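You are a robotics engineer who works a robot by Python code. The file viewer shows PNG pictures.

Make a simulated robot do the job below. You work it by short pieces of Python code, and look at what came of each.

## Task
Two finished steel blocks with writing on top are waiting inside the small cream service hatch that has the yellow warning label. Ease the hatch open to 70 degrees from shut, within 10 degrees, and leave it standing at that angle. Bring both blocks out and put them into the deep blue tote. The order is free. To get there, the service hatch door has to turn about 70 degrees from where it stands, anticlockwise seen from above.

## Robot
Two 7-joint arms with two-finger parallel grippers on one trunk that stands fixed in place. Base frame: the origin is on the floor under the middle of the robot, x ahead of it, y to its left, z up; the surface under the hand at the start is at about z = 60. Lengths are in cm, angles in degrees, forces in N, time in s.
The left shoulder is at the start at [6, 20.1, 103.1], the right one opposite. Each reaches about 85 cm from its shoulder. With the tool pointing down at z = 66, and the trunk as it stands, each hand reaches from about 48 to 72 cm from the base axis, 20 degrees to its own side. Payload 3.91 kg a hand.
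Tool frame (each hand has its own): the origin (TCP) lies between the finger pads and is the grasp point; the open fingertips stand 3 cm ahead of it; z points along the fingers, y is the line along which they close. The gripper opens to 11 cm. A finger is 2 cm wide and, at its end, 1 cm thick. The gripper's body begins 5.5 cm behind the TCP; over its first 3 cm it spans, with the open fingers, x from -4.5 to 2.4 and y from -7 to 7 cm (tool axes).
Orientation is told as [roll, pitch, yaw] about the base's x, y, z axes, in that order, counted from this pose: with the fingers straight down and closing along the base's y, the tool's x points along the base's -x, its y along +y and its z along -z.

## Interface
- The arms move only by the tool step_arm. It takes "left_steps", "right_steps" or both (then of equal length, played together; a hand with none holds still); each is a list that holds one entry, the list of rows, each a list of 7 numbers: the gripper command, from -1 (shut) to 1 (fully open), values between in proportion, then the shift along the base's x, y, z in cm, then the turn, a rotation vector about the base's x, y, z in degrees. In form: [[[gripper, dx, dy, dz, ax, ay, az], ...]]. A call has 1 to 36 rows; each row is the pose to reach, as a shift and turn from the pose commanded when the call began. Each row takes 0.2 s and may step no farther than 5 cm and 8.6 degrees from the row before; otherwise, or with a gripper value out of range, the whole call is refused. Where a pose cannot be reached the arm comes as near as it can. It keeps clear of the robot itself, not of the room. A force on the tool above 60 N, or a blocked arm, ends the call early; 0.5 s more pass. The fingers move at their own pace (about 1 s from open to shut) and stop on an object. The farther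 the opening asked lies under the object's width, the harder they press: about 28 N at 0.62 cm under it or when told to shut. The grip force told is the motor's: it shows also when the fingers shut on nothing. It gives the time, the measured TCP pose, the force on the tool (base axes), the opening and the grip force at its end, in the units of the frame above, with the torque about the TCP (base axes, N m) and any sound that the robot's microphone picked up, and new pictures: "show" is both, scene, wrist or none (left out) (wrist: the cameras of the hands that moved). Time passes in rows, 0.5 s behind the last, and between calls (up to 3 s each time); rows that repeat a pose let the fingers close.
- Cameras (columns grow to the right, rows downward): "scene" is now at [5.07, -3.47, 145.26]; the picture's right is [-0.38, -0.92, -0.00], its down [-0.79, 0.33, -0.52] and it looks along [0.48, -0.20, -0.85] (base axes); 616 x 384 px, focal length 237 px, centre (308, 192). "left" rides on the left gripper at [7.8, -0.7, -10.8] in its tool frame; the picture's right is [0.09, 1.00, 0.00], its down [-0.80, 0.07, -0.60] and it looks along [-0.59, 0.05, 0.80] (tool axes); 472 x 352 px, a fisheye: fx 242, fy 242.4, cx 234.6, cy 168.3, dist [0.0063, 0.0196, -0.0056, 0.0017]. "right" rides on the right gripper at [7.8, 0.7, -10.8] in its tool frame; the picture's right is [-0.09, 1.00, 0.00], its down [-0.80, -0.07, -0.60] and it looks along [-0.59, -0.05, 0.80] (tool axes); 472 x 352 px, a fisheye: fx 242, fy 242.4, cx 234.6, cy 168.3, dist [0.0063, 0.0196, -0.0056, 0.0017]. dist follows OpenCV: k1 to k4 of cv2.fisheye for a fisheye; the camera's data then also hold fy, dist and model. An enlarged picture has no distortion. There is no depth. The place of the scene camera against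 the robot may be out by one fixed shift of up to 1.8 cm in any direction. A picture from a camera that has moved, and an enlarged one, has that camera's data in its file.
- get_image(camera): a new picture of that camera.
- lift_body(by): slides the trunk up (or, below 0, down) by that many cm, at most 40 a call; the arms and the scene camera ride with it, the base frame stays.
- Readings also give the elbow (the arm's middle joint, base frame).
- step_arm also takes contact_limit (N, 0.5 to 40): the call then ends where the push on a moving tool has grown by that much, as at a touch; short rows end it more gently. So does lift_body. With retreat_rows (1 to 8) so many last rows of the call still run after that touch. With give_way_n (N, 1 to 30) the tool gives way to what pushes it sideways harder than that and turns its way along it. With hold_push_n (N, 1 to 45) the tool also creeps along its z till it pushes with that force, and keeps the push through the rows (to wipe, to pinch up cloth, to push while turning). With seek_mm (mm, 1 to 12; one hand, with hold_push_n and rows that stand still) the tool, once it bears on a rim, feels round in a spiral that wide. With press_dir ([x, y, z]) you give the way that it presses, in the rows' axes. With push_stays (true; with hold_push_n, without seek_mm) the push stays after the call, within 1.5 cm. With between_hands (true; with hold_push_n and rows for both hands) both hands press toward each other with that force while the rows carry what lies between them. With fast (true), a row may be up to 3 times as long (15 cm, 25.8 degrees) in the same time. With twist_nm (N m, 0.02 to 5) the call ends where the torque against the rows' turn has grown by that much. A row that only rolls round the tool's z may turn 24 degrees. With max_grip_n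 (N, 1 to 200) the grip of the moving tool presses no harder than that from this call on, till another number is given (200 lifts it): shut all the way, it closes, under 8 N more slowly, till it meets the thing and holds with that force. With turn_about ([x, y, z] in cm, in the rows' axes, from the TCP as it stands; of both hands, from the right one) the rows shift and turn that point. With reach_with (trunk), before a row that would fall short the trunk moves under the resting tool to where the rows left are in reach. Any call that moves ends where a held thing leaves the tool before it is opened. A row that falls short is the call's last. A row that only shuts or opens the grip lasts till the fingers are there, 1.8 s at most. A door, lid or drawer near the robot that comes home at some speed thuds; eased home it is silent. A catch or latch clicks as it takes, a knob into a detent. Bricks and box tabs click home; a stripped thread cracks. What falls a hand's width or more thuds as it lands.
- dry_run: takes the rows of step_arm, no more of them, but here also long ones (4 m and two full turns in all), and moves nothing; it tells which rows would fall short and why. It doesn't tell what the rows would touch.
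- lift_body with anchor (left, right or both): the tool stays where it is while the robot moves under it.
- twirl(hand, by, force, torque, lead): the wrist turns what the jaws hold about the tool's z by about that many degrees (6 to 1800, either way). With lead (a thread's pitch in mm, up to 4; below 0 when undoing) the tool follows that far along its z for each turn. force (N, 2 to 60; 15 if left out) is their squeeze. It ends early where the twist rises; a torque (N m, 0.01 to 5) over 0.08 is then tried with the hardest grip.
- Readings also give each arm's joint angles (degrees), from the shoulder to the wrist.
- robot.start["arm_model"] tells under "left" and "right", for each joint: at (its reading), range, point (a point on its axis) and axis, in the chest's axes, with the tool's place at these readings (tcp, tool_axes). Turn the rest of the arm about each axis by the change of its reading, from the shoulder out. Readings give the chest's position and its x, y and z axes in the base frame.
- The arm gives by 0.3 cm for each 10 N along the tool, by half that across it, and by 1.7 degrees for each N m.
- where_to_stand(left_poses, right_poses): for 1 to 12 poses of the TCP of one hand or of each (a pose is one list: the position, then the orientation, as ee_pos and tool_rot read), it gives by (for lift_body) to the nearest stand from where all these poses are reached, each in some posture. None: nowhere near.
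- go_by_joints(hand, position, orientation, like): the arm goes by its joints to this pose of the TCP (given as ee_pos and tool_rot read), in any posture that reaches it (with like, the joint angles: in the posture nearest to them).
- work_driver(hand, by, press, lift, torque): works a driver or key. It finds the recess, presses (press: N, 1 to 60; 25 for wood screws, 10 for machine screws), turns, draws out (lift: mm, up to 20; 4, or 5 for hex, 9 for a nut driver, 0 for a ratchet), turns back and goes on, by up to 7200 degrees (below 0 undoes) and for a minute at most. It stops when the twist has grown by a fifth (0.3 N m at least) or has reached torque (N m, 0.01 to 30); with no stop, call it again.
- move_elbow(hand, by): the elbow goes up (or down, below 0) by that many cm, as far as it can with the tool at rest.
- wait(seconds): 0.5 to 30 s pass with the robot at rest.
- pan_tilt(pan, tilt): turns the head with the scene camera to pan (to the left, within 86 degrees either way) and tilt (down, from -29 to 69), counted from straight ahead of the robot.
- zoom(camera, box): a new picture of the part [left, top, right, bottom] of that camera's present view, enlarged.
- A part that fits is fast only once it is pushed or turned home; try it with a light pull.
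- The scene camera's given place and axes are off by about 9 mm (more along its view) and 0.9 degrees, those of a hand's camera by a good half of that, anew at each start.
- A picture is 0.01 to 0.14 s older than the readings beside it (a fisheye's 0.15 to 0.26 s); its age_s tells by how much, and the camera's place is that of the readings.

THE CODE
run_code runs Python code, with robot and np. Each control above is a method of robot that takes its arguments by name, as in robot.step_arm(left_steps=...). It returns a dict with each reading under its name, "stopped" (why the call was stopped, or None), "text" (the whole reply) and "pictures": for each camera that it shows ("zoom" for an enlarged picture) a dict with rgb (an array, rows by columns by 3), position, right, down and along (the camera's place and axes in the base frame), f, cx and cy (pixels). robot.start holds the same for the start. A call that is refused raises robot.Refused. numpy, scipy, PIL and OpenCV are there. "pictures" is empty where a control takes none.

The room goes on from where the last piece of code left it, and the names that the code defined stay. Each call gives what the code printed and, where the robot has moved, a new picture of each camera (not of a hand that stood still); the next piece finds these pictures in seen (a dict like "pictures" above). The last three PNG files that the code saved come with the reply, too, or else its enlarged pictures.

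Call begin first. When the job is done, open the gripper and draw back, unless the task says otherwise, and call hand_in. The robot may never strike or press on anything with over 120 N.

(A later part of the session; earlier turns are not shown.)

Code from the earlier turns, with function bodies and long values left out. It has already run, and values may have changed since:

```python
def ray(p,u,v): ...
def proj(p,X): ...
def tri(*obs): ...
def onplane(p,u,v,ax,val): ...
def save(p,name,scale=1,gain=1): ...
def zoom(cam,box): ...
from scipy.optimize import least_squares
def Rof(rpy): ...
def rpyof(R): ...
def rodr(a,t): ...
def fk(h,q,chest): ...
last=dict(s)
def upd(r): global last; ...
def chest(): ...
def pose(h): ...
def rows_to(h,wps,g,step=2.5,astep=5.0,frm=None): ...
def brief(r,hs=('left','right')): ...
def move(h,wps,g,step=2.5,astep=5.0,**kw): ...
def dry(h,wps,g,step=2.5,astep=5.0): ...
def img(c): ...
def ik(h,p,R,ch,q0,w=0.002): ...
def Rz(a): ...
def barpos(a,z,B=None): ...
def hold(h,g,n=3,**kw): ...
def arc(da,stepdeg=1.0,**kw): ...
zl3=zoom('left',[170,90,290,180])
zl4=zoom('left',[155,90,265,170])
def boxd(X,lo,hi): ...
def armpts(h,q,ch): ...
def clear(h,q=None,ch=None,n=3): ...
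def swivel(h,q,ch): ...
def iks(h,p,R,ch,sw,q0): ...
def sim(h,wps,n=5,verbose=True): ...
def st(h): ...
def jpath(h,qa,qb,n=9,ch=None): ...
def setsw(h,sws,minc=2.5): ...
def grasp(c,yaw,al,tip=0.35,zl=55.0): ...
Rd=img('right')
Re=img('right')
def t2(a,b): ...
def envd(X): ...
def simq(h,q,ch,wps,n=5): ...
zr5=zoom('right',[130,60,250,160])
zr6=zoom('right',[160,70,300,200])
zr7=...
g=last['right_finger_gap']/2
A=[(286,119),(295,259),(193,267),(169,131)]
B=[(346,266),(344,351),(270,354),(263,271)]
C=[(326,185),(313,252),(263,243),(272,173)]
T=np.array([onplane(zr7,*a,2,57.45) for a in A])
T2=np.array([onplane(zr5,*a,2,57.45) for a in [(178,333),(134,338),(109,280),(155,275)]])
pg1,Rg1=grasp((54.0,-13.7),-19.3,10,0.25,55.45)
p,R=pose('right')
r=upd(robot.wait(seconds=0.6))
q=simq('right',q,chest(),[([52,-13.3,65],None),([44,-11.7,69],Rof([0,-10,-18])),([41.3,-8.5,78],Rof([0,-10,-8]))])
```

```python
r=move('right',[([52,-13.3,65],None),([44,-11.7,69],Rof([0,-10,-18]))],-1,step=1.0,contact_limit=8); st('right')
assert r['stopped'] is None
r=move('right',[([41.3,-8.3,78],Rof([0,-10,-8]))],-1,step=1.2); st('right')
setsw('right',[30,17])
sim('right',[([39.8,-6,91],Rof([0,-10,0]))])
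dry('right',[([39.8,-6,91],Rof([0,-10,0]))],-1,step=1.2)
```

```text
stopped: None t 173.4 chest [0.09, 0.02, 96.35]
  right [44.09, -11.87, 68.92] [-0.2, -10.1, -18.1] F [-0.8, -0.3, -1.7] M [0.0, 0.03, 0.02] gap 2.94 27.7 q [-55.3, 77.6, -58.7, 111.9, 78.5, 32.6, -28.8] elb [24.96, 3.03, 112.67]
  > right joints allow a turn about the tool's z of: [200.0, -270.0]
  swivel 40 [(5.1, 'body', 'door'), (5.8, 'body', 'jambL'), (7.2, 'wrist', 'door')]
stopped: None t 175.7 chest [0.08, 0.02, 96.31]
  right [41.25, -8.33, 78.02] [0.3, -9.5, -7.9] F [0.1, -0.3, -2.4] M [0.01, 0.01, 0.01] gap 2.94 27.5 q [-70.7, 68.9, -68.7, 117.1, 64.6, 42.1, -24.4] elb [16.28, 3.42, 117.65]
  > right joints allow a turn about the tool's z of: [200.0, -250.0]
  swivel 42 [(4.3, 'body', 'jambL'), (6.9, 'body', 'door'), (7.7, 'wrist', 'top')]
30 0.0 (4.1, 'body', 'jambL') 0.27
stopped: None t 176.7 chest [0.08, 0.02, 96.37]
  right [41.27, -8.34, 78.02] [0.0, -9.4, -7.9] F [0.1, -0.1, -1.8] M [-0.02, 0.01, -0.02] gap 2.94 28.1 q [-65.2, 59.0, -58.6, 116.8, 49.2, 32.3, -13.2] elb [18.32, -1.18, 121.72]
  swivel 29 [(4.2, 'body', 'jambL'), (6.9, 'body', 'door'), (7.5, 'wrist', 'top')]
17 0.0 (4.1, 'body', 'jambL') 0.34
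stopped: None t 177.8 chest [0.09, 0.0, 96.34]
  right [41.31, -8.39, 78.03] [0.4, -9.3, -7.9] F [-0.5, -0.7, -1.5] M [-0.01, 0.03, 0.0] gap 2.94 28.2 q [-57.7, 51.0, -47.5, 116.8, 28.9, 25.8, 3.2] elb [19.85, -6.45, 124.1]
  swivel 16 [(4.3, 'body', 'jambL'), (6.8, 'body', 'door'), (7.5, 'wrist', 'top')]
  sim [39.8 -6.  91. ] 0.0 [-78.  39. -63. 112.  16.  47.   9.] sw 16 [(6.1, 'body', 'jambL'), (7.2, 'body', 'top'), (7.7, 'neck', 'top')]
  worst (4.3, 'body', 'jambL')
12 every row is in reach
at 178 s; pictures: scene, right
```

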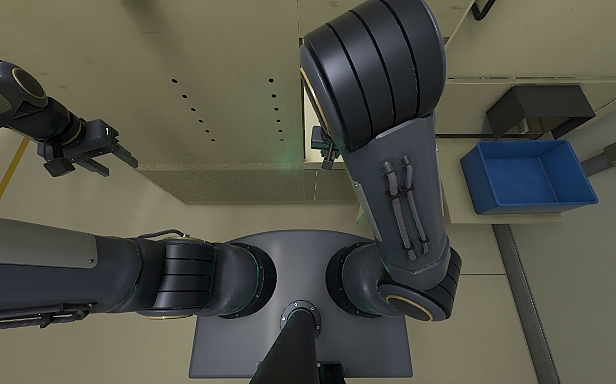

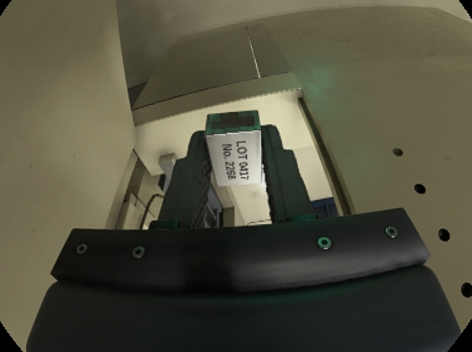

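```python
r=move('right',[([39.8,-6,91],Rof([0,-10,0]))],-1,step=1.2); st('right')
setsw('right',[4,-8,-20,-32])
Rt=Rof([0,-10.4,-90])
W=[([38.5,-6,102],Rof([0,-5,0])),([35,-7,115],Rof([0,0,0])),([33,-36,115],None),([33,-52,108],Rof([0,-5,-30])),([35,-66,92],Rof([0,-10,-70])),([37.3,-72,78],Rt),([37.3,-72,64],Rt)]
sim('right',W); dry('right',W,-1,step=4.8,astep=8.5)
```

```text
stopped: None t 180.7 chest [0.06, 0.0, 96.34]
  right [39.81, -6.0, 91.03] [-0.1, -10.0, -0.4] F [0.2, 0.1, -1.5] M [0.0, 0.0, -0.03] gap 2.94 27.9 q [-78.5, 38.3, -62.8, 111.8, 15.1, 47.2, 10.7] elb [10.04, -9.89, 128.31]
  > right joints allow a turn about the tool's z of: [200.0, -220.0]
  swivel 16 [(6.4, 'body', 'jambL'), (7.4, 'body', 'top'), (8.0, 'neck', 'top')]
4 0.0 (6.1, 'body', 'jambL') 0.35
stopped: None t 181.8 chest [0.07, -0.01, 96.37]
  right [39.86, -6.04, 90.98] [0.0, -9.7, -0.4] F [0.2, 0.0, -1.7] M [-0.01, 0.02, 0.0] gap 2.94 28.4 q [-67.8, 30.3, -46.7, 111.6, -1.0, 46.1, 24.7] elb [12.35, -15.49, 129.08]
  swivel 4 [(6.2, 'body', 'jambL'), (7.2, 'body', 'top'), (7.8, 'neck', 'top')]
-8 0.0 (6.1, 'body', 'jambL') 0.4
stopped: None t 183.0 chest [0.07, -0.02, 96.32]
  right [39.85, -5.98, 91.01] [0.0, -9.8, -0.5] F [0.0, -0.1, -2.5] M [0.01, 0.0, 0.02] gap 2.94 27.9 q [-51.0, 24.5, -24.1, 111.6, -17.0, 47.8, 39.1] elb [14.57, -20.52, 129.04]
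  swivel -9 [(6.3, 'body', 'jambL'), (7.3, 'body', 'top'), (7.9, 'neck', 'top')]
-20 0.0 (6.1, 'body', 'jambL') 0.4
stopped: None t 184.4 chest [0.19, 0.12, 96.17]
  right [39.85, -6.01, 90.98] [-0.1, -10.0, -0.4] F [-0.6, 0.7, -2.7] M [-0.01, 0.04, -0.02] gap 2.94 27.3 q [-29.4, 22.8, 2.7, 111.7, -30.5, 51.6, 51.0] elb [17.69, -24.73, 127.56]
  swivel -20 [(6.2, 'body', 'jambL'), (7.2, 'body', 'top'), (7.8, 'neck', 'top')]
-32 0.0 (6.1, 'body', 'jambL') 0.42
stopped: None t 185.8 chest [0.17, 0.07, 96.2]
  right [39.94, -5.98, 90.98] [0.1, -10.0, -0.3] F [-0.1, -0.9, -1.7] M [0.0, 0.0, -0.03] gap 2.94 27.9 q [-6.0, 25.7, 31.4, 111.8, -42.9, 57.8, 61.1] elb [20.42, -29.05, 125.33]
  swivel -32 [(6.2, 'body', 'jambL'), (7.0, 'upper', 'door'), (7.2, 'body', 'top')]
  sim [ 38.5  -6.  102. ] 0.0 [ -6.  19.  37.  98. -30.  79.  51.] sw -33 [(6.9, 'body', 'jambL'), (6.9, 'body', 'top'), (7.7, 'wrist', 'top')]
  sim [ 35.  -7. 115.] 0.0 [-11.  16.  40.  78. -23. 105.  48.] sw -37 [(9.4, 'wrist', 'top'), (9.6, 'upper', 'door'), (9.9, 'body', 'jambL')]
  sim [ 33. -36. 115.] 0.0 [ 17.  -5.  12.  79. -19. 104. -10.] sw -31 [(11.9, 'body', 'jambR'), (11.9, 'body', 'top'), (12.3, 'wrist', 'jambR')]
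  sim [ 33. -52. 108.] 0.0 [ 32.   2.  -4.  75. -15.  86.  -8.] sw -21 [(12.3, 'upper', 'door'), (14.0, 'body', 'bigdoor'), (17.5, 'wrist', 'bigdoor')]
  sim [ 35. -66.  92.] 0.0 [ 42.  24. -14.  70. -10.  62.  18.] sw -6 [(10.1, 'upper', 'door'), (11.2, 'body', 'bigdoor'), (11.9, 'body', 'black')]
  sim [ 37.3 -72.   78. ] 0.0 [ 47.  46. -17.  55.  -5.  55.  35.] sw 2 [(2.7, 'body', 'black'), (6.1, 'neck', 'black'), (6.7, 'cam', 'black')]
  sim [ 37.3 -72.   64. ] 0.0 [ 51.  62. -16.  50.  -4.  43.  36.] sw 3 [(0.2, 'cam', 'tote'), (2.3, 'body', 'tote'), (2.7, 'body', 'black')]
  worst (0.2, 'cam', 'tote')
29 every row is in reach
at 186 s; pictures: scene, right
```

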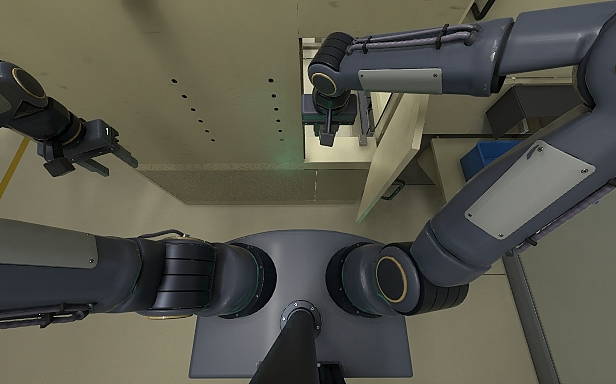

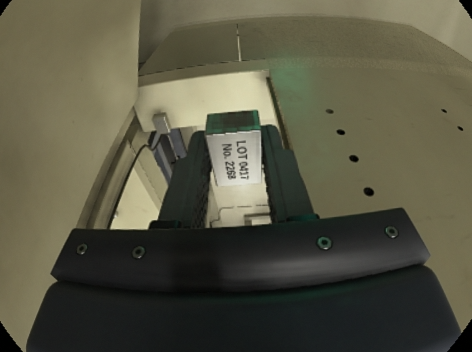

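```python
r=move('right',W[:3],-1,step=2.2); st('right')
assert r['stopped'] is None and r['right_finger_gap']>2.5
r=move('right',W[3:5],-1,step=2.0,astep=4); st('right')
Rf=img('right'); save(Rf,'rf.png',2,1.4)
r=move('right',[([37,-74,82],Rt)],-1,step=1.5,astep=4); st('right')
Rg_=img('right'); save(Rg_,'rg.png',2,1.4)
```

```text
stopped: None t 191.8 chest [0.13, 0.02, 96.2]
  right [32.97, -35.91, 115.13] [-0.3, -0.1, -0.2] F [0.3, 0.6, -1.8] M [-0.02, 0.03, -0.01] gap 2.94 28.2 q [16.7, -5.4, 12.2, 78.9, -19.7, 103.7, -9.5] elb [3.1, -30.52, 128.29]
  > right joints allow a turn about the tool's z of: [180.0, -160.0]
  swivel -31 [(12.1, 'body', 'jambR'), (12.1, 'body', 'top'), (12.4, 'upper', 'door')]
stopped: None t 196.8 chest [0.14, -0.03, 96.32]
  right [35.01, -66.13, 91.71] [0.0, -9.7, -69.6] F [0.3, 0.3, -1.3] M [-0.01, -0.02, 0.03] gap 2.94 28.1 q [43.7, 23.2, -11.7, 70.0, -10.8, 61.8, 18.6] elb [15.32, -39.25, 121.98]
  > right joints allow a turn about the tool's z of: [190.0, -200.0]
  swivel -7 [(10.4, 'upper', 'door'), (11.4, 'body', 'bigdoor'), (12.2, 'body', 'black')]
stopped: None t 199.1 chest [0.17, -0.07, 96.32]
  right [36.87, -74.05, 82.13] [-0.2, -10.6, -90.2] F [0.1, -0.3, -2.1] M [-0.02, 0.02, 0.0] gap 2.94 28.2 q [48.5, 44.0, -15.9, 49.5, -5.9, 61.3, 34.4] elb [21.7, -45.15, 113.22]
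  > right joints allow a turn about the tool's z of: [150.0, -220.0]
  swivel 1 [(3.2, 'body', 'black'), (8.5, 'cam', 'black'), (8.6, 'neck', 'black')]
at 199 s; pictures: scene, right, rf.png, rg.png
```

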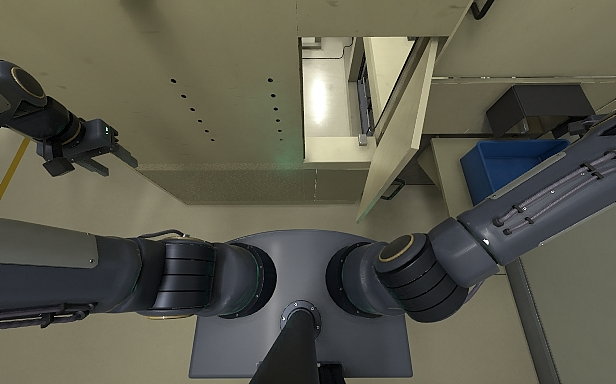

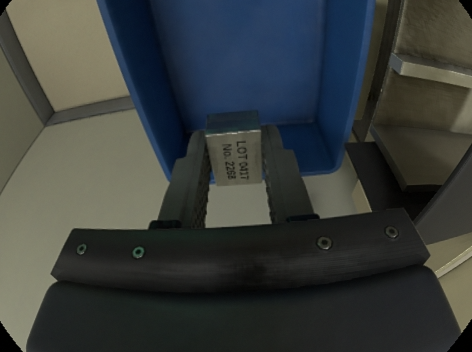

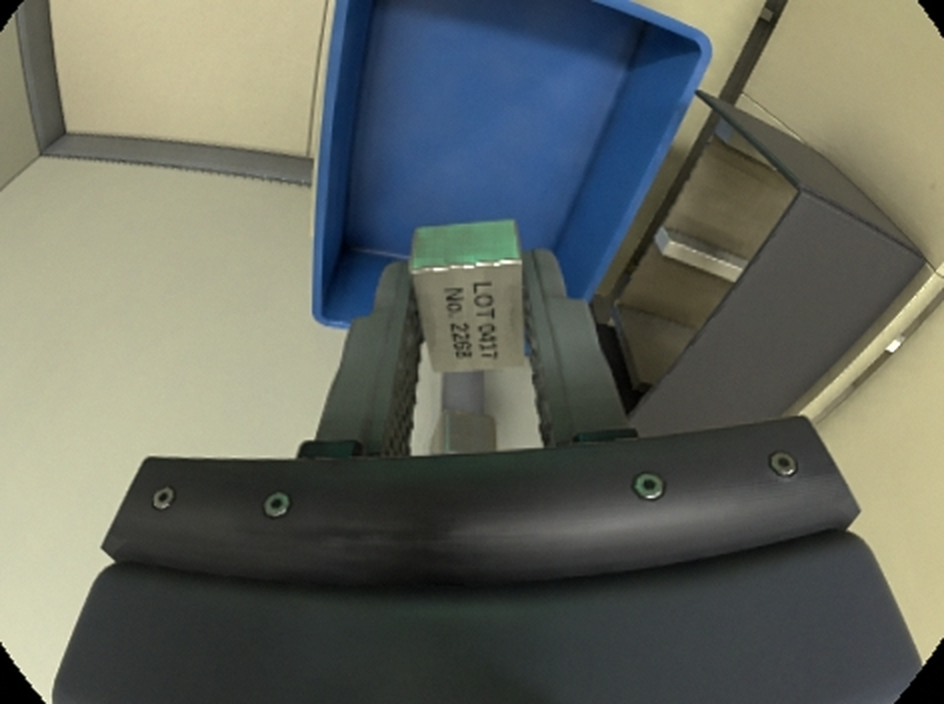

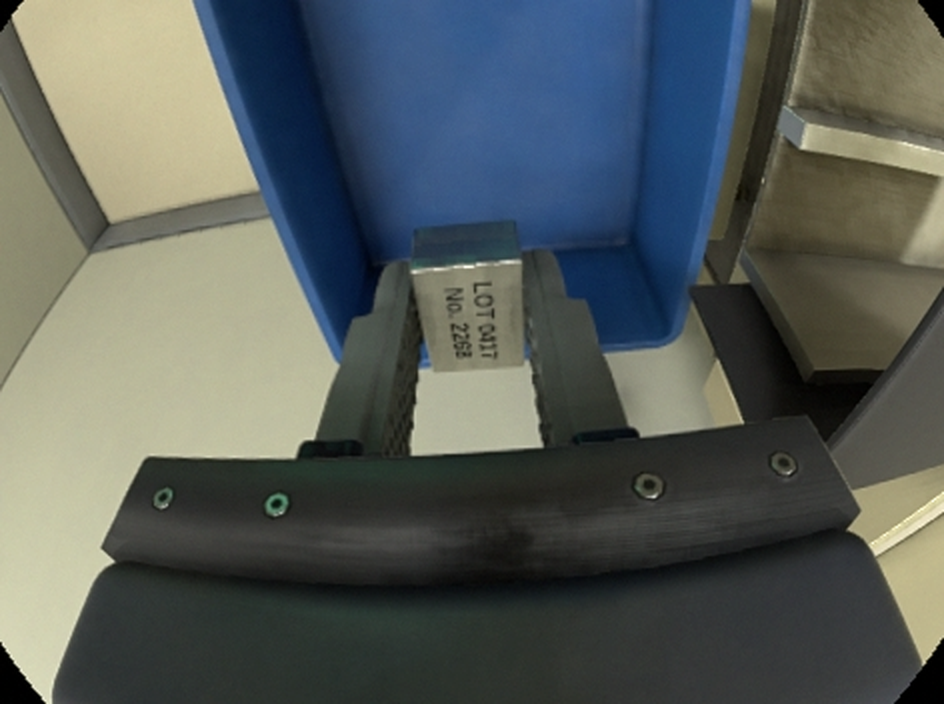

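```python
def fix(p):
    q=dict(p); q['position']=np.array(p['position'])+1.0*np.array(p['along']); return q
Fg,Ff,Fd,Fe=fix(Rg_),fix(Rf),fix(Rd),fix(Re)
h=lambda p,u,v:(p,u/2-.25,v/2-.25)
print('rim +x,-y',tri(h(Fg,677,341),h(Fd,134,279),h(Fe,72,283)))
print('rim +x,+y',tri(h(Ff,706,41),h(Fd,307,249),h(Fe,209,254)))
print('rim -x,-y',tri(h(Ff,318,320),h(Fd,78,141),h(Fe,19,162)))
print('floor +x,-y',tri(h(Fg,630,243),h(Fd,166,246),h(Fe,105,254)))
print('floor -x,-y',tri(h(Fg,371,264),h(Ff,343,250),h(Fd,126,128),h(Fe,64,148)))
print('hood',tri(h(Ff,697,92),h(Fe,180,262)),tri(h(Ff,800,191),h(Fe,137,307)),tri(h(Fg,692,287),h(Fe,88,281)))
for u,v in [(203,0),(270,200),(335,355),(742,0),(715,200)]: print(onplane(*h(Fg,u,v),2,69.5))
```

```text
rim +x,-y (array([ 49.57, -88.05,  70.57]), array([0.41, 0.38, 0.17]))
rim +x,+y (array([ 48.85, -58.26,  70.59]), array([0.34, 0.34, 0.01]))
rim -x,-y (array([ 27.81, -88.43,  70.65]), array([0.36, 0.17, 0.28]))
floor +x,-y (array([ 49.49, -88.5 ,  59.69]), array([0.57, 0.33, 0.28]))
floor -x,-y (array([ 28.73, -86.18,  62.73]), array([0.24, 0.68, 0.37, 0.57]))
hood (array([ 47.96, -61.26,  73.52]), array([0.09, 0.09])) (array([ 48.04, -61.45,  84.75]), array([0.17, 0.17])) (array([ 49.96, -84.68,  69.68]), array([0.09, 0.09]))
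[ 26.27 -65.5   69.5 ]
[ 26.27 -76.27  69.5 ]
[ 26.35 -88.69  69.5 ]
[ 49.53 -67.61  69.5 ]
[ 49.99 -78.37  69.5 ]
at 199 s; pictures: none, as the robot has not moved
```

```python
r=move('right',[([37.5,-74.5,68],Rt)],-1,step=1.0,contact_limit=5); st('right')
if r['stopped'] is None:
    r=move('right',[([37.5,-74.5,62.6],Rt)],-1,step=0.18,contact_limit=3); st('right')
    r=upd(robot.wait(seconds=0.6)); print(r['right_mean force'],r['right_ee_pos'])
    z=zoom('right',[150,70,320,230])
```

```text
stopped: None t 205.3 chest [0.16, -0.06, 96.32]
  right [37.52, -74.51, 68.12] [0.1, -10.5, -90.1] F [0.1, 0.3, -1.6] M [0.01, -0.01, 0.0] gap 2.94 28.4 q [52.4, 59.3, -15.0, 45.4, -3.9, 49.8, 34.8] elb [23.44, -47.86, 104.57]
  > right joints allow a turn about the tool's z of: [150.0, -220.0]
  swivel 2 [(2.6, 'body', 'black'), (3.5, 'body', 'tote'), (4.8, 'wrist', 'black')]
stopped: stopped in row 26 (right hand): the force on the tool changed by as much as was asked; the commanded pose now lies on the row's line, as far along as the tool got t 210.9 chest [0.16, -0.06, 96.32]
  right [37.58, -74.41, 63.93] [0.0, -10.5, -90.1] F [-0.4, -0.5, -1.9] M [0.02, 0.0, 0.03] gap 2.94 28.6 q [53.5, 64.5, -14.9, 42.4, -3.5, 47.5, 35.0] elb [23.96, -48.13, 101.4]
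  > right joints allow a turn about the tool's z of: [150.0, -220.0]
  > stopped in row 26 (right hand): the force on the tool changed by as much as was asked; the commanded pose now lies on the row's line, as far along as the tool got
  swivel 3 [(2.0, 'cam', 'tote'), (2.4, 'body', 'tote'), (2.6, 'body', 'black')]
[-0.05, 0.2, -1.97] [37.59, -74.41, 63.93]
at 211 s; pictures: scene, right, 208_zoom.png
```

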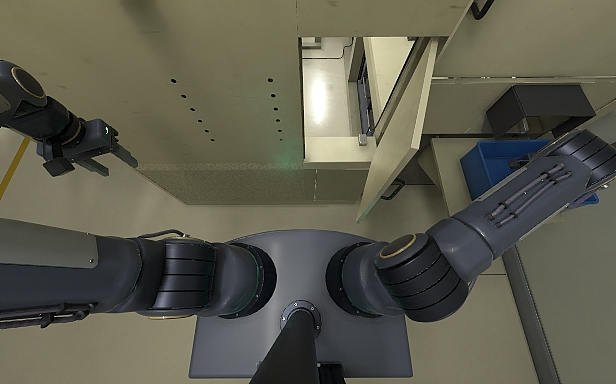

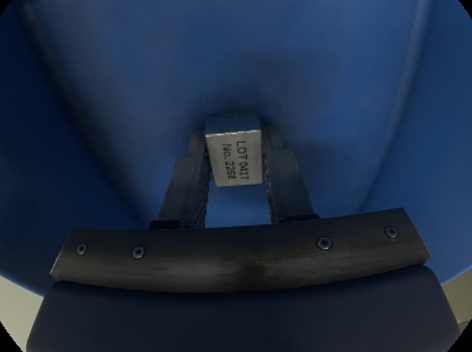

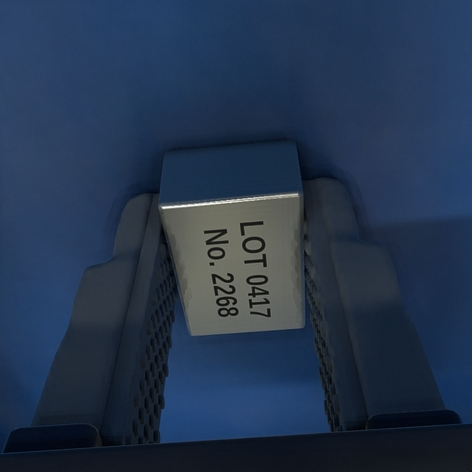

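```python
r=upd(robot.step_arm(right_steps=[[[-1,0,0,-0.12,0,0,0]]*4])); brief(r,('right',)); print(r.get('right_mean force'))
r=hold('right',0.0,4)
r=move('right',[([37.5,-74,72],Rt)],0.0,step=1.0); st('right')
z=zoom('right',[120,20,350,230])
r=move('right',[([37,-73,84],Rt)],0.0,step=1.5); st('right')
```

```text
stopped: None t 212.3 chest [0.16, -0.05, 96.33]
  right [37.57, -74.38, 63.92] [0.1, -10.6, -90.1] F [0.5, -1.0, -0.2] M [-0.03, 0.0, 0.01] gap 2.94 28.0 q [53.5, 64.5, -14.9, 42.7, -3.5, 47.3, 35.0] elb [23.79, -48.14, 101.34]
  > right joints allow a turn about the tool's z of: [150.0, -220.0]
[0.6, -0.46, -0.21]
stopped: None t 213.9 chest [0.16, -0.05, 96.32]
  right [37.46, -74.37, 63.8] [0.1, -10.0, -90.3] F [0.1, -0.2, 0.5] M [0.0, 0.02, 0.03] gap 5.45 0.1 q [53.8, 64.9, -14.6, 41.6, -3.3, 48.3, 34.7] elb [24.14, -48.49, 101.48]
  > right joints allow a turn about the tool's z of: [150.0, -220.0]
stopped: None t 216.1 chest [0.15, -0.04, 96.32]
  right [37.56, -74.0, 71.92] [0.0, -10.4, -89.7] F [-0.2, -0.1, -0.6] M [0.0, 0.02, -0.02] gap 5.45 0.0 q [50.7, 54.3, -15.7, 48.5, -4.1, 51.9, 34.3] elb [23.54, -46.91, 107.57]
  > right joints allow a turn about the tool's z of: [150.0, -220.0]
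  swivel 2 [(2.5, 'body', 'black'), (5.5, 'neck', 'black'), (6.1, 'wrist', 'black')]
stopped: None t 218.4 chest [0.16, -0.04, 96.32]
  right [37.03, -73.16, 84.08] [0.0, -10.7, -90.1] F [0.9, 0.7, -0.1] M [0.0, 0.01, -0.03] gap 5.45 0.2 q [46.7, 41.5, -17.3, 51.2, -5.2, 62.3, 34.3] elb [21.3, -43.87, 114.4]
  > right joints allow a turn about the tool's z of: [150.0, -220.0]
  swivel 1 [(4.0, 'body', 'black'), (9.4, 'cam', 'black'), (9.4, 'upper', 'door')]
at 218 s; pictures: scene, right, 213_zoom.png
```

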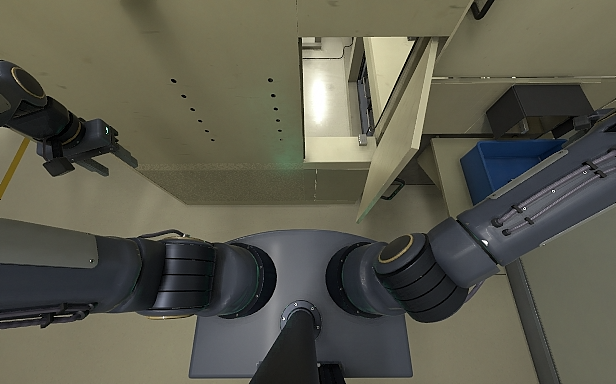

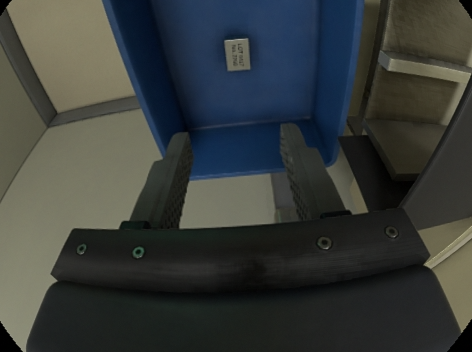

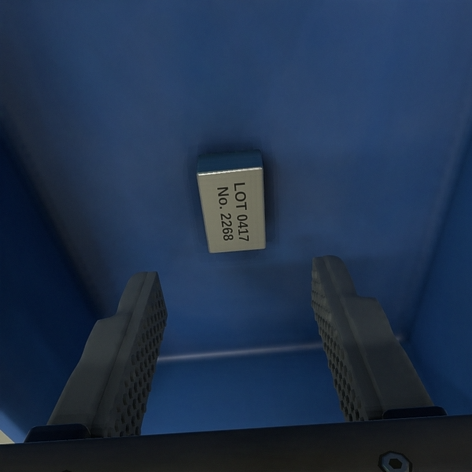

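```python
Wb=[([35,-66,92],Rof([0,-10,-70])),([33,-52,108],Rof([0,-5,-30])),([33,-36,115],Rof([0,0,0])),([35,-7,115],Rof([0,0,0])),([38.5,-6,102],Rof([0,-5,0])),([39.8,-6,91],Rof([0,-10,0]))]
sim('right',Wb,verbose=False)
r=move('right',Wb[:3],0.3,step=2.3,astep=5); st('right')
assert r['stopped'] is None
r=move('right',Wb[3:],0.3,step=2.2); st('right')
```

```text
worst (5.1, 'body', 'black')
stopped: None t 224.1 chest [0.16, 0.0, 96.16]
  right [32.77, -35.84, 115.06] [-0.1, 0.0, 0.1] F [0.8, -0.3, -0.3] M [-0.03, -0.01, 0.01] gap 7.19 0.0 q [15.1, -5.6, 10.9, 79.0, -19.6, 104.0, -9.6] elb [3.01, -30.98, 127.81]
  > right joints allow a turn about the tool's z of: [180.0, -160.0]
  swivel -32 [(12.3, 'body', 'jambR'), (12.3, 'body', 'top'), (12.4, 'upper', 'door')]
stopped: None t 230.1 chest [0.09, 0.01, 96.23]
  right [40.03, -6.01, 90.97] [0.2, -9.9, -0.1] F [0.7, -0.5, 0.6] M [0.01, 0.01, -0.05] gap 7.19 0.1 q [-6.7, 25.7, 30.2, 111.5, -42.3, 57.3, 60.1] elb [20.62, -28.76, 125.46]
  > right joints allow a turn about the tool's z of: [120.0, -250.0]
  swivel -32 [(6.1, 'body', 'jambL'), (7.1, 'body', 'top'), (7.1, 'upper', 'door')]
at 230 s; pictures: scene, right
```

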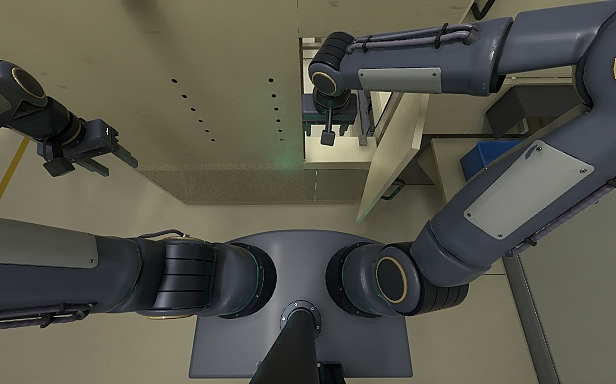

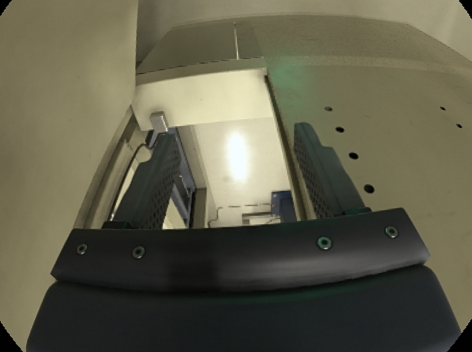

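```python
setsw('right',[-18,-5,9,21])
r=move('right',[([41.5,-8,78],Rof([0,-10,-8]))],0.3,step=1.2); st('right')
setsw('right',[33,46])
r=move('right',[([44,-11,69],Rof([0,-10,-18]))],0.3,step=1.0,contact_limit=8); st('right')
pg2,Rg2=grasp((59.4,-23.9),-88,25,0.15,55.45); print(pg2)
W2=[([50,-13.5,67],Rof([0,-10,-35])),([57,-16,66],Rof([0,-10,-70])),([59.2,-18,65],Rof([0,-18,-88])),(pg2-4*Rg2[:,2],Rg2),(pg2,Rg2)]
p,R=pose('right');q=np.array(last['right_joint angles'],float)
for zc in (84,78):
    ch=chest();ch[2]=zc
    for sw in (45,55):
        q2,e=iks('right',p,R,ch,sw,q); print(zc,sw,round(e,2),q2.round(),fk('right',q2,ch)[2][3])
        simq('right',q2,ch,W2)
```

```text
-18 0.0 (5.9, 'body', 'jambL') 0.54
stopped: None t 231.6 chest [0.14, 0.18, 96.17]
  right [40.01, -5.96, 91.0] [0.4, -9.7, -0.2] F [-1.1, 1.0, -0.8] M [-0.03, 0.03, 0.02] gap 7.19 0.0 q [-31.3, 22.9, -0.4, 111.4, -28.4, 50.9, 48.5] elb [17.19, -24.06, 127.74]
  swivel -19 [(6.0, 'body', 'jambL'), (7.1, 'body', 'top'), (7.6, 'neck', 'top')]
-5 0.0 (5.9, 'body', 'jambL') 0.58
stopped: None t 233.0 chest [0.14, 0.19, 96.15]
  right [40.06, -5.98, 91.01] [0.4, -9.7, -0.1] F [-0.1, 0.5, 0.1] M [-0.01, 0.03, 0.0] gap 7.19 0.1 q [-54.9, 25.5, -29.7, 111.3, -13.2, 47.0, 35.0] elb [14.52, -19.46, 128.88]
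  swivel -6 [(6.0, 'body', 'jambL'), (7.0, 'body', 'top'), (7.5, 'neck', 'top')]
9 0.0 (5.9, 'body', 'jambL') 0.63
stopped: None t 234.3 chest [0.14, 0.2, 96.13]
  right [40.09, -6.03, 90.98] [0.3, -9.7, -0.2] F [-0.3, 0.8, 0.4] M [0.0, -0.02, -0.04] gap 7.19 0.0 q [-71.4, 32.7, -52.5, 111.1, 4.9, 46.5, 19.0] elb [11.97, -13.74, 128.61]
  swivel 8 [(6.0, 'body', 'jambL'), (7.0, 'body', 'top'), (7.5, 'neck', 'top')]
21 0.0 (5.9, 'body', 'jambL') 0.38
stopped: None t 235.8 chest [0.13, 0.21, 96.15]
  right [40.04, -6.08, 90.98] [-0.1, -9.7, 0.0] F [0.2, 0.4, 0.3] M [-0.04, -0.04, -0.03] gap 7.19 0.1 q [-79.2, 40.2, -65.4, 111.2, 18.7, 48.4, 6.9] elb [10.18, -8.99, 127.8]
  swivel 19 [(6.0, 'body', 'jambL'), (7.1, 'body', 'top'), (7.6, 'neck', 'top')]
stopped: None t 238.7 chest [0.15, 0.22, 96.16]
  right [41.42, -8.0, 77.98] [0.3, -9.8, -7.8] F [-0.3, 0.4, -0.1] M [0.0, 0.03, -0.03] gap 7.19 0.1 q [-59.4, 52.3, -49.2, 116.7, 32.7, 26.0, 0.5] elb [19.61, -5.44, 123.46]
  > right joints allow a turn about the tool's z of: [200.0, -250.0]
  swivel 18 [(3.9, 'body', 'jambL'), (7.4, 'body', 'door'), (7.5, 'wrist', 'top')]
33 0.0 (3.9, 'body', 'jambL') 0.54
stopped: None t 239.6 chest [0.14, 0.15, 96.01]
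  right [41.36, -8.02, 77.95] [0.3, -9.7, -7.8] F [-0.1, 0.1, -1.4] M [0.0, 0.01, 0.03] gap 7.19 0.0 q [-66.2, 60.3, -59.9, 116.6, 51.9, 33.3, -15.1] elb [17.78, -0.86, 121.06]
  swivel 30 [(3.9, 'body', 'jambL'), (7.3, 'body', 'door'), (7.6, 'wrist', 'top')]
46 0.0 (3.9, 'body', 'jambL') 0.45
stopped: None t 240.6 chest [0.14, 0.14, 96.04]
  right [41.36, -8.06, 77.97] [0.2, -9.7, -7.9] F [-0.5, 0.2, 0.4] M [-0.02, -0.01, 0.0] gap 7.19 0.1 q [-70.7, 68.8, -68.5, 116.6, 64.0, 42.0, -23.5] elb [16.39, 3.7, 117.9]
  swivel 42 [(4.0, 'body', 'jambL'), (7.3, 'body', 'door'), (7.6, 'wrist', 'top')]
stopped: None t 245.0 chest [0.15, 0.14, 96.0]
  right [44.1, -10.89, 69.07] [0.1, -9.9, -17.8] F [-0.2, 0.5, -1.0] M [0.01, 0.0, 0.01] gap 7.19 0.2 q [-56.3, 77.6, -58.7, 111.4, 77.2, 33.2, -26.6] elb [24.33, 3.53, 112.22]
  > right joints allow a turn about the tool's z of: [200.0, -270.0]
  swivel 40 [(4.9, 'body', 'jambL'), (6.0, 'body', 'door'), (8.0, 'wrist', 'door')]
[ 59.36 -22.88  58.74]
84 45 0.0 [-68.  68. -75. 112.  58.  48. -14.] [ 17.72   3.26 105.76]
  sim [ 50.  -13.5  67. ] 0.0 [-58.  76. -77.  99.  60.  53.   3.] sw 51 elb [ 24.   3. 101.] [(4.7, 'body', 'door'), (5.2, 'body', 'jambL'), (6.4, 'fore', 'jambL')]
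  sim [ 57. -16.  66.] 0.0 [-46.  85. -83.  78.  59.  66.  44.] sw 62 elb [30.  2. 95.] [(3.4, 'cam', 'jambL'), (3.4, 'fore', 'jambL'), (5.2, 'body', 'door')]
  sim [ 59.2 -18.   65. ] 0.0 [-41.  92. -88.  69.  56.  71.  67.] sw 70 elb [31.  1. 91.] [(1.8, 'fore', 'jambL'), (5.2, 'upper', 'door'), (5.7, 'cam', 'jambL')]
  sim [ 59.31 -21.19  62.37] 0.0 [-39.  97. -90.  69.  55.  67.  68.] sw 74 elb [32.  2. 88.] [(2.1, 'fore', 'jambL'), (4.0, 'body', 'door'), (4.8, 'body', 'jambR')]
  sim [ 59.36 -22.88  58.74] 0.0 [-36.  99. -88.  68.  57.  63.  67.] sw 73 elb [33.  1. 86.] [(2.4, 'body', 'door'), (3.1, 'body', 'jambR'), (3.1, 'fore', 'jambL')]
  worst (1.8, 'fore', 'jambL')
84 55 0.0 [-70.  76. -82. 112.  67.  56. -19.] [ 17.37   6.28 102.22]
  sim [ 50.  -13.5  67. ] 0.0 [-59.  82. -83.  99.  67.  59.  -1.] sw 60 elb [23.  5. 98.] [(4.7, 'body', 'door'), (5.2, 'body', 'jambL'), (6.1, 'fore', 'jambL')]
  sim [ 57. -16.  66.] 0.0 [-46.  89. -88.  78.  65.  70.  41.] sw 68 elb [29.  3. 93.] [(3.1, 'fore', 'jambL'), (3.4, 'cam', 'jambL'), (5.2, 'body', 'door')]
  sim [ 59.2 -18.   65. ] 0.0 [-41.  95. -93.  69.  62.  74.  65.] sw 76 elb [31.  2. 89.] [(1.6, 'fore', 'jambL'), (5.4, 'upper', 'door'), (5.7, 'cam', 'jambL')]
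  sim [ 59.31 -21.19  62.37] 0.0 [-39. 100. -95.  69.  60.  70.  66.] sw 79 elb [32.  2. 86.] [(2.0, 'fore', 'jambL'), (4.0, 'body', 'door'), (4.8, 'body', 'jambR')]
  sim [ 59.36 -22.88  58.74] 0.0 [-36. 102. -93.  68.  62.  66.  66.] sw 79 elb [33.  1. 84.] [(2.4, 'body', 'door'), (2.9, 'fore', 'jambL'), (3.1, 'body', 'jambR')]
  worst (1.6, 'fore', 'jambL')
78 45 0.0 [-73.  63. -82. 109.  49.  56.  -8.] [ 14.95   2.13 102.12]
  sim [ 50.  -13.5  67. ] 0.0 [-61.  71. -82.  97.  53.  60.   7.] sw 51 elb [21.  3. 98.] [(4.7, 'body', 'door'), (5.2, 'body', 'jambL'), (6.6, 'fore', 'jambL')]
  sim [ 57. -16.  66.] 0.0 [-47.  80. -86.  77.  54.  72.  45.] sw 61 elb [28.  1. 92.] [(3.4, 'cam', 'jambL'), (3.8, 'fore', 'jambL'), (5.2, 'body', 'door')]
  sim [ 59.2 -18.   65. ] 0.0 [-43.  87. -91.  68.  53.  76.  67.] sw 69 elb [31.  1. 88.] [(2.1, 'fore', 'jambL'), (5.3, 'upper', 'door'), (5.7, 'cam', 'jambL')]
  sim [ 59.31 -21.19  62.37] 0.0 [-41.  91. -92.  69.  51.  71.  67.] sw 73 elb [31.  1. 85.] [(2.3, 'fore', 'jambL'), (4.0, 'body', 'door'), (4.8, 'body', 'jambR')]
  sim [ 59.36 -22.88  58.74] 0.0 [-39.  94. -90.  70.  53.  67.  66.] sw 72 elb [32.  1. 83.] [(2.4, 'body', 'door'), (3.1, 'body', 'jambR'), (3.1, 'fore', 'jambL')]
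  worst (2.1, 'fore', 'jambL')
78 55 0.0 [-73.  71. -89. 109.  58.  63. -14.] [15.13  5.25 98.77]
  sim [ 50.  -13.5  67. ] 0.0 [-62.  77. -88.  97.  60.  65.   3.] sw 60 elb [22.  5. 95.] [(4.7, 'body', 'door'), (5.2, 'body', 'jambL'), (6.3, 'fore', 'jambL')]
  sim [ 57. -16.  66.] 0.0 [-48.  84. -92.  77.  61.  76.  42.] sw 68 elb [29.  2. 90.] [(3.4, 'cam', 'jambL'), (3.4, 'fore', 'jambL'), (5.2, 'body', 'door')]
  sim [ 59.2 -18.   65. ] 0.0 [-43.  90. -97.  68.  58.  79.  64.] sw 76 elb [31.  2. 86.] [(1.9, 'fore', 'jambL'), (5.4, 'upper', 'door'), (5.7, 'cam', 'jambL')]
  sim [ 59.31 -21.19  62.37] 0.0 [-41.  95. -98.  69.  57.  74.  64.] sw 79 elb [31.  2. 83.] [(2.1, 'fore', 'jambL'), (4.0, 'body', 'door'), (4.8, 'body', 'jambR')]
  sim [ 59.36 -22.88  58.74] 0.0 [-38.  97. -96.  70.  59.  70.  63.] sw 79 elb [32.  1. 81.] [(2.4, 'body', 'door'), (2.9, 'fore', 'jambL'), (3.1, 'body', 'jambR')]
  worst (1.9, 'fore', 'jambL')
at 245 s; pictures: scene, right
```

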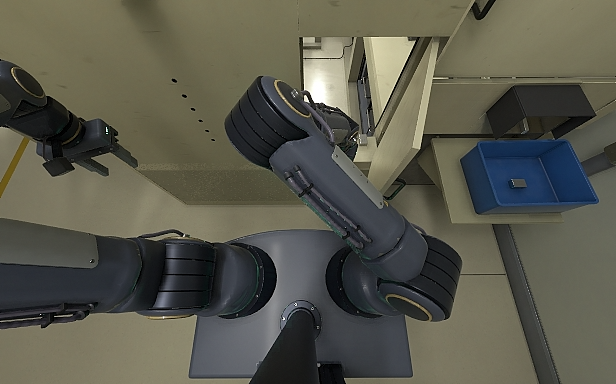

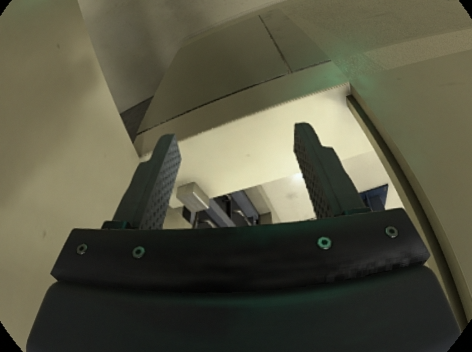

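```python
r=upd(robot.lift_body(by=-8,anchor='right')); brief(r,('right',)); st('right')
r=upd(robot.lift_body(by=-7,anchor='right')); brief(r); st('right'); st('left')
W2=[([50,-14.5,67],Rof([0,-10,-35])),([57,-18,66],Rof([0,-11,-68])),([59.3,-20.3,64.5],Rof([0,-19,-88])),(pg2+[0,1.2,3.5],Rof([0,-24,-88])),(pg2,Rg2)]
p,R=pose('right');q=np.array(last['right_joint angles'],float);ch=chest()
simq('right',q,ch,W2)
for sw in (25,32):
    q2,e=iks('right',p,R,ch,sw,q); print(sw,round(e,2),q2.round(),fk('right',q2,ch)[2][3])
    simq('right',q2,ch,W2)
```

```text
stopped: None t 247.0 chest [0.2, 0.23, 88.24]
  right [44.13, -10.85, 69.03] [0.1, -9.9, -17.8] F [0.3, 0.2, 0.1] M [-0.01, 0.02, 0.01] gap 7.19 0.0 q [-64.7, 72.2, -70.2, 112.6, 65.7, 43.5, -18.1] elb [19.68, 3.66, 107.91]
  swivel 45 [(4.7, 'body', 'jambL'), (6.2, 'body', 'door'), (7.9, 'wrist', 'jambL')]
stopped: None t 248.7 chest [0.03, 0.15, 81.31]
  left [30.25, 41.87, 76.97] [0.2, 0.0, 19.7] F [0.1, 0.1, -0.4] M [-0.01, 0.01, -0.03] gap 5.46 0.1 q [-90.3, 2.5, -123.5, 112.6, -17.4, 58.7, -5.5] elb [6.08, 30.56, 113.76]
  right [44.09, -10.86, 69.15] [0.1, -9.9, -17.8] F [0.0, 0.4, -0.1] M [0.0, 0.02, -0.03] gap 7.19 0.1 q [-71.0, 67.6, -80.1, 110.9, 56.0, 53.1, -11.9] elb [16.36, 3.09, 103.52]
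  swivel 47 [(4.9, 'body', 'jambL'), (6.0, 'body', 'door'), (8.0, 'wrist', 'door')]
  swivel 17 [(12.9, 'body', 'jambL'), (14.5, 'wrist', 'jambL'), (15.0, 'fore', 'jambL')]
  sim [ 50.  -14.5  67. ] 0.0 [-58.  74. -80.  99.  58.  57.   3.] sw 52 elb [23.  3. 99.] [(3.8, 'body', 'door'), (5.8, 'body', 'jambR'), (6.2, 'body', 'jambL')]
  sim [ 57. -18.  66.] 0.0 [-45.  83. -86.  79.  58.  68.  39.] sw 62 elb [29.  1. 93.] [(3.3, 'body', 'door'), (4.3, 'body', 'jambR'), (4.6, 'fore', 'jambL')]
  sim [ 59.3 -20.3  64.5] 0.0 [-40.  90. -91.  69.  56.  72.  64.] sw 71 elb [32.  1. 89.] [(3.0, 'fore', 'jambL'), (4.2, 'body', 'door'), (4.8, 'upper', 'door')]
  sim [ 59.36 -21.68  62.24] 0.0 [-39.  95. -92.  69.  55.  69.  66.] sw 74 elb [32.  1. 86.] [(2.7, 'fore', 'jambL'), (3.4, 'body', 'door'), (4.2, 'body', 'jambR')]
  sim [ 59.36 -22.88  58.74] 0.0 [-37.  98. -90.  69.  57.  66.  66.] sw 74 elb [33.  1. 84.] [(2.4, 'body', 'door'), (3.1, 'body', 'jambR'), (3.1, 'fore', 'jambL')]
  worst (2.4, 'body', 'door')
25 0.0 [-64.  51. -63. 110.  31.  40.   7.] [ 17.34  -4.81 109.39]
  sim [ 50.  -14.5  67. ] 0.0 [-53.  60. -64.  99.  36.  45.  17.] sw 31 elb [ 23.  -4. 105.] [(3.8, 'body', 'door'), (5.8, 'body', 'jambR'), (6.0, 'upper', 'door')]
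  sim [ 57. -18.  66.] 0.0 [-43.  72. -71.  79.  40.  59.  48.] sw 44 elb [29. -3. 99.] [(3.3, 'body', 'door'), (4.1, 'upper', 'door'), (4.3, 'body', 'jambR')]
  sim [ 59.3 -20.3  64.5] 0.0 [-39.  82. -77.  69.  40.  65.  71.] sw 55 elb [32. -2. 93.] [(3.9, 'upper', 'door'), (4.1, 'fore', 'jambL'), (4.2, 'body', 'door')]
  sim [ 59.36 -21.68  62.24] 0.0 [-38.  86. -78.  69.  39.  62.  73.] sw 58 elb [32. -1. 91.] [(3.4, 'body', 'door'), (3.5, 'fore', 'jambL'), (4.1, 'upper', 'door')]
  sim [ 59.36 -22.88  58.74] 0.0 [-36.  89. -77.  69.  40.  59.  73.] sw 58 elb [33. -1. 89.] [(2.4, 'body', 'door'), (3.1, 'body', 'jambR'), (3.8, 'fore', 'jambL')]
  worst (2.4, 'body', 'door')
32 0.0 [-67.  56. -69. 110.  40.  44.  -1.] [ 16.87  -1.99 107.88]
  sim [ 50.  -14.5  67. ] 0.0 [-55.  64. -70.  99.  44.  48.  11.] sw 38 elb [ 23.  -1. 104.] [(3.8, 'body', 'door'), (5.8, 'body', 'jambR'), (6.2, 'body', 'jambL')]
  sim [ 57. -18.  66.] 0.0 [-44.  76. -76.  79.  47.  62.  45.] sw 51 elb [29. -1. 97.] [(3.3, 'body', 'door'), (4.3, 'body', 'jambR'), (4.8, 'upper', 'door')]
  sim [ 59.3 -20.3  64.5] 0.0 [-40.  85. -82.  69.  46.  68.  69.] sw 61 elb [32. -1. 92.] [(3.6, 'fore', 'jambL'), (4.2, 'body', 'door'), (4.4, 'upper', 'door')]
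  sim [ 59.36 -21.68  62.24] 0.0 [-39.  89. -83.  69.  45.  65.  70.] sw 64 elb [32. -0. 89.] [(3.1, 'fore', 'jambL'), (3.4, 'body', 'door'), (4.2, 'body', 'jambR')]
  sim [ 59.36 -22.88  58.74] 0.0 [-37.  92. -82.  69.  46.  61.  70.] sw 64 elb [33. -0. 87.] [(2.4, 'body', 'door'), (3.1, 'body', 'jambR'), (3.5, 'fore', 'jambL')]
  worst (2.4, 'body', 'door')
at 249 s; pictures: scene, left
```

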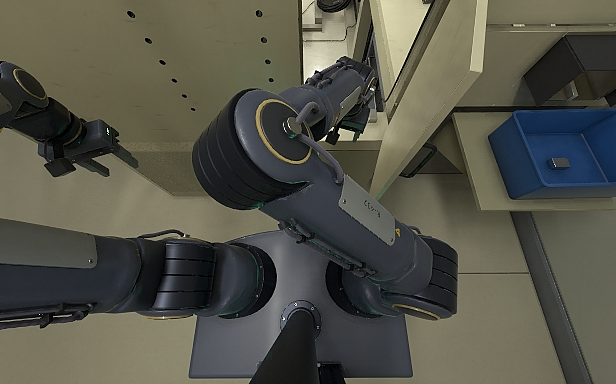

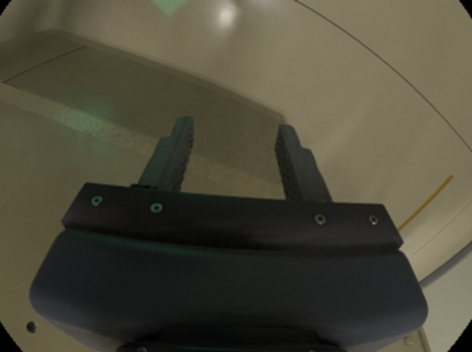

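```python
setsw('right',[37,26])
ok=True
for w in W2[:3]:
    sim('right',[w])
    r=move('right',[w],0.3,step=0.9,astep=2.5,contact_limit=6); st('right')
    if r['stopped'] is not None or clear('right')[0][0]<2.7: ok=False;break
    if w is W2[1]: zr8=zoom('right',[150,60,330,220])
zr9=zoom('right',[150,60,330,220])
```

```text
37 0.0 (4.9, 'body', 'jambL') 0.16
stopped: None t 249.6 chest [0.1, 0.07, 81.0]
  right [44.04, -10.9, 69.12] [0.0, -9.8, -17.8] F [0.2, -0.3, 0.0] M [-0.03, 0.01, 0.0] gap 7.19 0.0 q [-68.6, 58.1, -71.7, 110.8, 43.3, 45.5, -2.6] elb [16.38, -1.41, 107.14]
  swivel 35 [(4.9, 'body', 'jambL'), (6.0, 'body', 'door'), (8.0, 'wrist', 'door')]
26 0.0 (4.9, 'body', 'jambL') 0.15
stopped: None t 250.4 chest [0.07, 0.01, 81.26]
  right [44.06, -10.85, 69.17] [0.0, -9.8, -17.9] F [-0.1, 0.0, -1.1] M [0.04, 0.0, 0.0] gap 7.19 0.0 q [-65.0, 51.2, -63.5, 110.7, 31.0, 40.4, 7.3] elb [16.99, -4.96, 109.46]
  swivel 25 [(4.9, 'body', 'jambL'), (6.0, 'body', 'door'), (7.0, 'fore', 'door')]
  sim [ 50.  -14.5  67. ] 0.0 [-53.  60. -64.  99.  36.  45.  17.] sw 31 [(3.8, 'body', 'door'), (5.8, 'body', 'jambR'), (5.9, 'upper', 'door')]
  worst (3.8, 'body', 'door')
stopped: None t 254.0 chest [0.09, 0.01, 81.26]
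  right [50.01, -14.47, 66.93] [0.0, -10.0, -34.8] F [0.1, 0.6, -0.1] M [0.02, -0.03, 0.03] gap 7.19 0.0 q [-53.7, 59.2, -63.7, 99.5, 35.2, 44.3, 17.5] elb [23.2, -4.0, 105.8]
  > right joints allow a turn about the tool's z of: [180.0, -250.0]
  swivel 31 [(3.8, 'body', 'door'), (5.9, 'body', 'jambR'), (5.9, 'upper', 'door')]
  sim [ 57. -18.  66.] 0.0 [-43.  72. -70.  79.  40.  59.  49.] sw 44 [(3.3, 'body', 'door'), (4.0, 'upper', 'door'), (4.3, 'body', 'jambR')]
  worst (3.2, 'body', 'door')
stopped: None t 257.5 chest [0.12, 0.0, 81.26]
  right [57.08, -18.16, 66.06] [-0.3, -10.9, -67.9] F [-0.3, 0.1, 0.2] M [-0.03, 0.02, -0.01] gap 7.19 0.0 q [-43.1, 71.3, -69.9, 79.3, 39.1, 58.4, 48.8] elb [29.06, -3.32, 99.02]
  > right joints allow a turn about the tool's z of: [140.0, -270.0]
  swivel 43 [(3.2, 'body', 'door'), (3.9, 'upper', 'door'), (4.2, 'body', 'jambR')]
  sim [ 59.3 -20.3  64.5] 0.0 [-39.  81. -76.  69.  39.  65.  72.] sw 54 [(3.7, 'upper', 'door'), (4.2, 'body', 'door'), (4.2, 'fore', 'jambL')]
  worst (3.3, 'body', 'door')
stopped: None t 260.0 chest [0.19, 0.03, 81.16]
  right [59.15, -20.35, 64.6] [0.3, -19.2, -88.1] F [-0.1, -0.2, -0.7] M [-0.01, 0.03, 0.01] gap 7.19 0.1 q [-40.2, 81.0, -77.0, 70.3, 39.5, 64.6, 71.5] elb [31.26, -1.58, 93.49]
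  > right joints allow a turn about the tool's z of: [110.0, -290.0]
  swivel 54 [(4.0, 'fore', 'jambL'), (4.0, 'upper', 'door'), (4.2, 'body', 'door')]
at 260 s; pictures: scene, right, 235_zoom.png, 237_zoom.png
```

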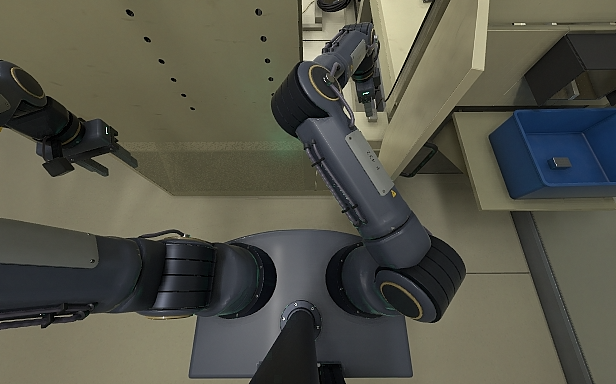

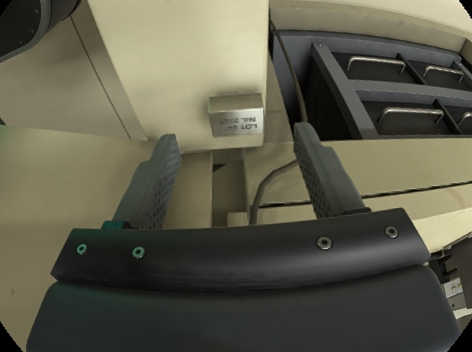

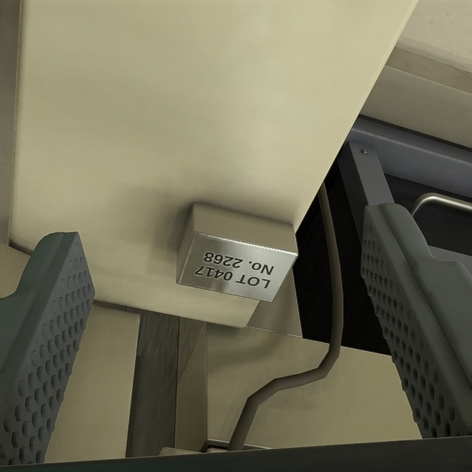

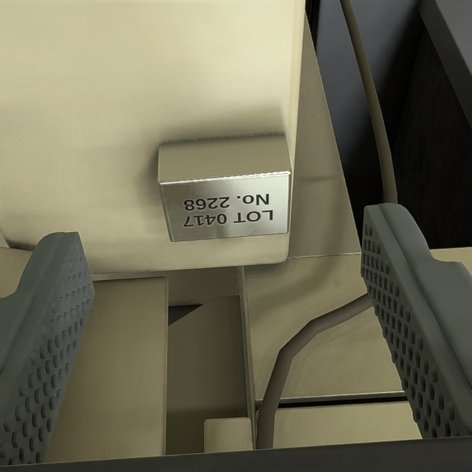

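```python
A=[(291,171),(287,235),(172,242),(160,184)];B=[(298,255),(272,302),(177,283),(194,232)]
T=np.array([tri((zr9,*a),(zr8,*b),(zr5,*c))[0] for a,b,c in zip(A,B,[(178,333),(134,338),(109,280),(155,275)])]);print(T,T.mean(0))
T=np.array([onplane(zr9,*a,2,57.45) for a in A]);print(T,T.mean(0),np.degrees(np.arctan2(*(T[0]-T[3])[1::-1])),np.degrees(np.arctan2(*(T[1]-T[2])[1::-1])))
# camera offset fitted from the fingertips of several pictures
p,R=pose('right'); g=last['right_finger_gap']/2
def shifted(P_,Rt_,d):
    q=dict(P_);q['position']=np.array(P_['position'])+Rt_@d;return q
so=least_squares(lambda d:np.r_[proj(shifted(zr9,R,d),p+R@np.array([1,-g,3]))-[78,233],proj(shifted(zr9,R,d),p+R@np.array([1,g,3]))-[365,206],0.5*d],np.zeros(3));print(so.x,so.fun)
T=np.array([onplane(shifted(zr9,R,so.x),*a,2,57.45) for a in A]);print(T,T.mean(0))
print('cable',tri((zr8,276,385),(zr9,285,355)),onplane(zr9,370,300,1,-27.2))
```

```text
[[ 61.67 -22.68  57.43]
 [ 61.59 -25.45  57.72]
 [ 57.24 -25.54  57.68]
 [ 57.2  -22.72  57.57]] [ 59.43 -24.1   57.6 ]
[[ 61.57 -22.57  57.45]
 [ 61.6  -25.77  57.45]
 [ 57.13 -25.79  57.45]
 [ 57.07 -22.8   57.45]] [ 59.34 -24.23  57.45] 2.865538085900735 0.2021016910529692
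[-0.4   0.01  1.08] [-0.15 -2.    0.14  1.95 -0.2   0.01  0.54]
[[ 61.48 -22.51  57.45]
 [ 61.5  -25.52  57.45]
 [ 57.3  -25.54  57.45]
 [ 57.25 -22.72  57.45]] [ 59.38 -24.07  57.45]
cable (array([ 60.72, -23.6 ,  63.92]), array([0.11, 0.11])) [ 64.62 -27.2   59.74]
at 260 s; pictures: none, as the robot has not moved
```

```python
for X in ([61.35,-27.27,60.42],[64.39,-27.19,58.68],[60.72,-23.6,63.92]):
    print(X,'zr8',proj(zr8,X),'zr9',proj(zr9,X),'zr5',proj(zr5,X),'zl4',proj(zl4,X),'zl3',proj(zl3,X))
print(tri((zr8,276,385),(zr9,285,355),(zr5,85,379),(zl4,68,380),(zl3,118,390)))
print(tri((zr8,323,373),(zr5,118,393),(zl4,105,367),(zl3,155,388)))
```

```text
[61.35, -27.27, 60.42] zr8 [253.34 371.29] zr9 [286.49 320.48] zr5 [ 93.32 366.49] zl4 [ 64.95 381.52] zl3 [119.84 388.67]
[64.39, -27.19, 58.68] zr8 [313.43 351.27] zr9 [359.32 278.43] zr5 [118.18 385.37] zl4 [105.22 366.84] zl3 [154.92 388.09]
[60.72, -23.6, 63.92] zr8 [277.05 388.28] zr9 [283.02 351.66] zr5 [135.94 392.66] zl4 [137.37 464.66] zl3 [161.69 422.02]
(array([ 61.72, -27.61,  60.79]), array([0.73, 0.95, 0.3 , 0.62, 0.49]))
(array([ 65.04, -27.64,  58.63]), array([0.68, 0.18, 0.22, 0.38]))
at 260 s; pictures: none, as the robot has not moved
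```

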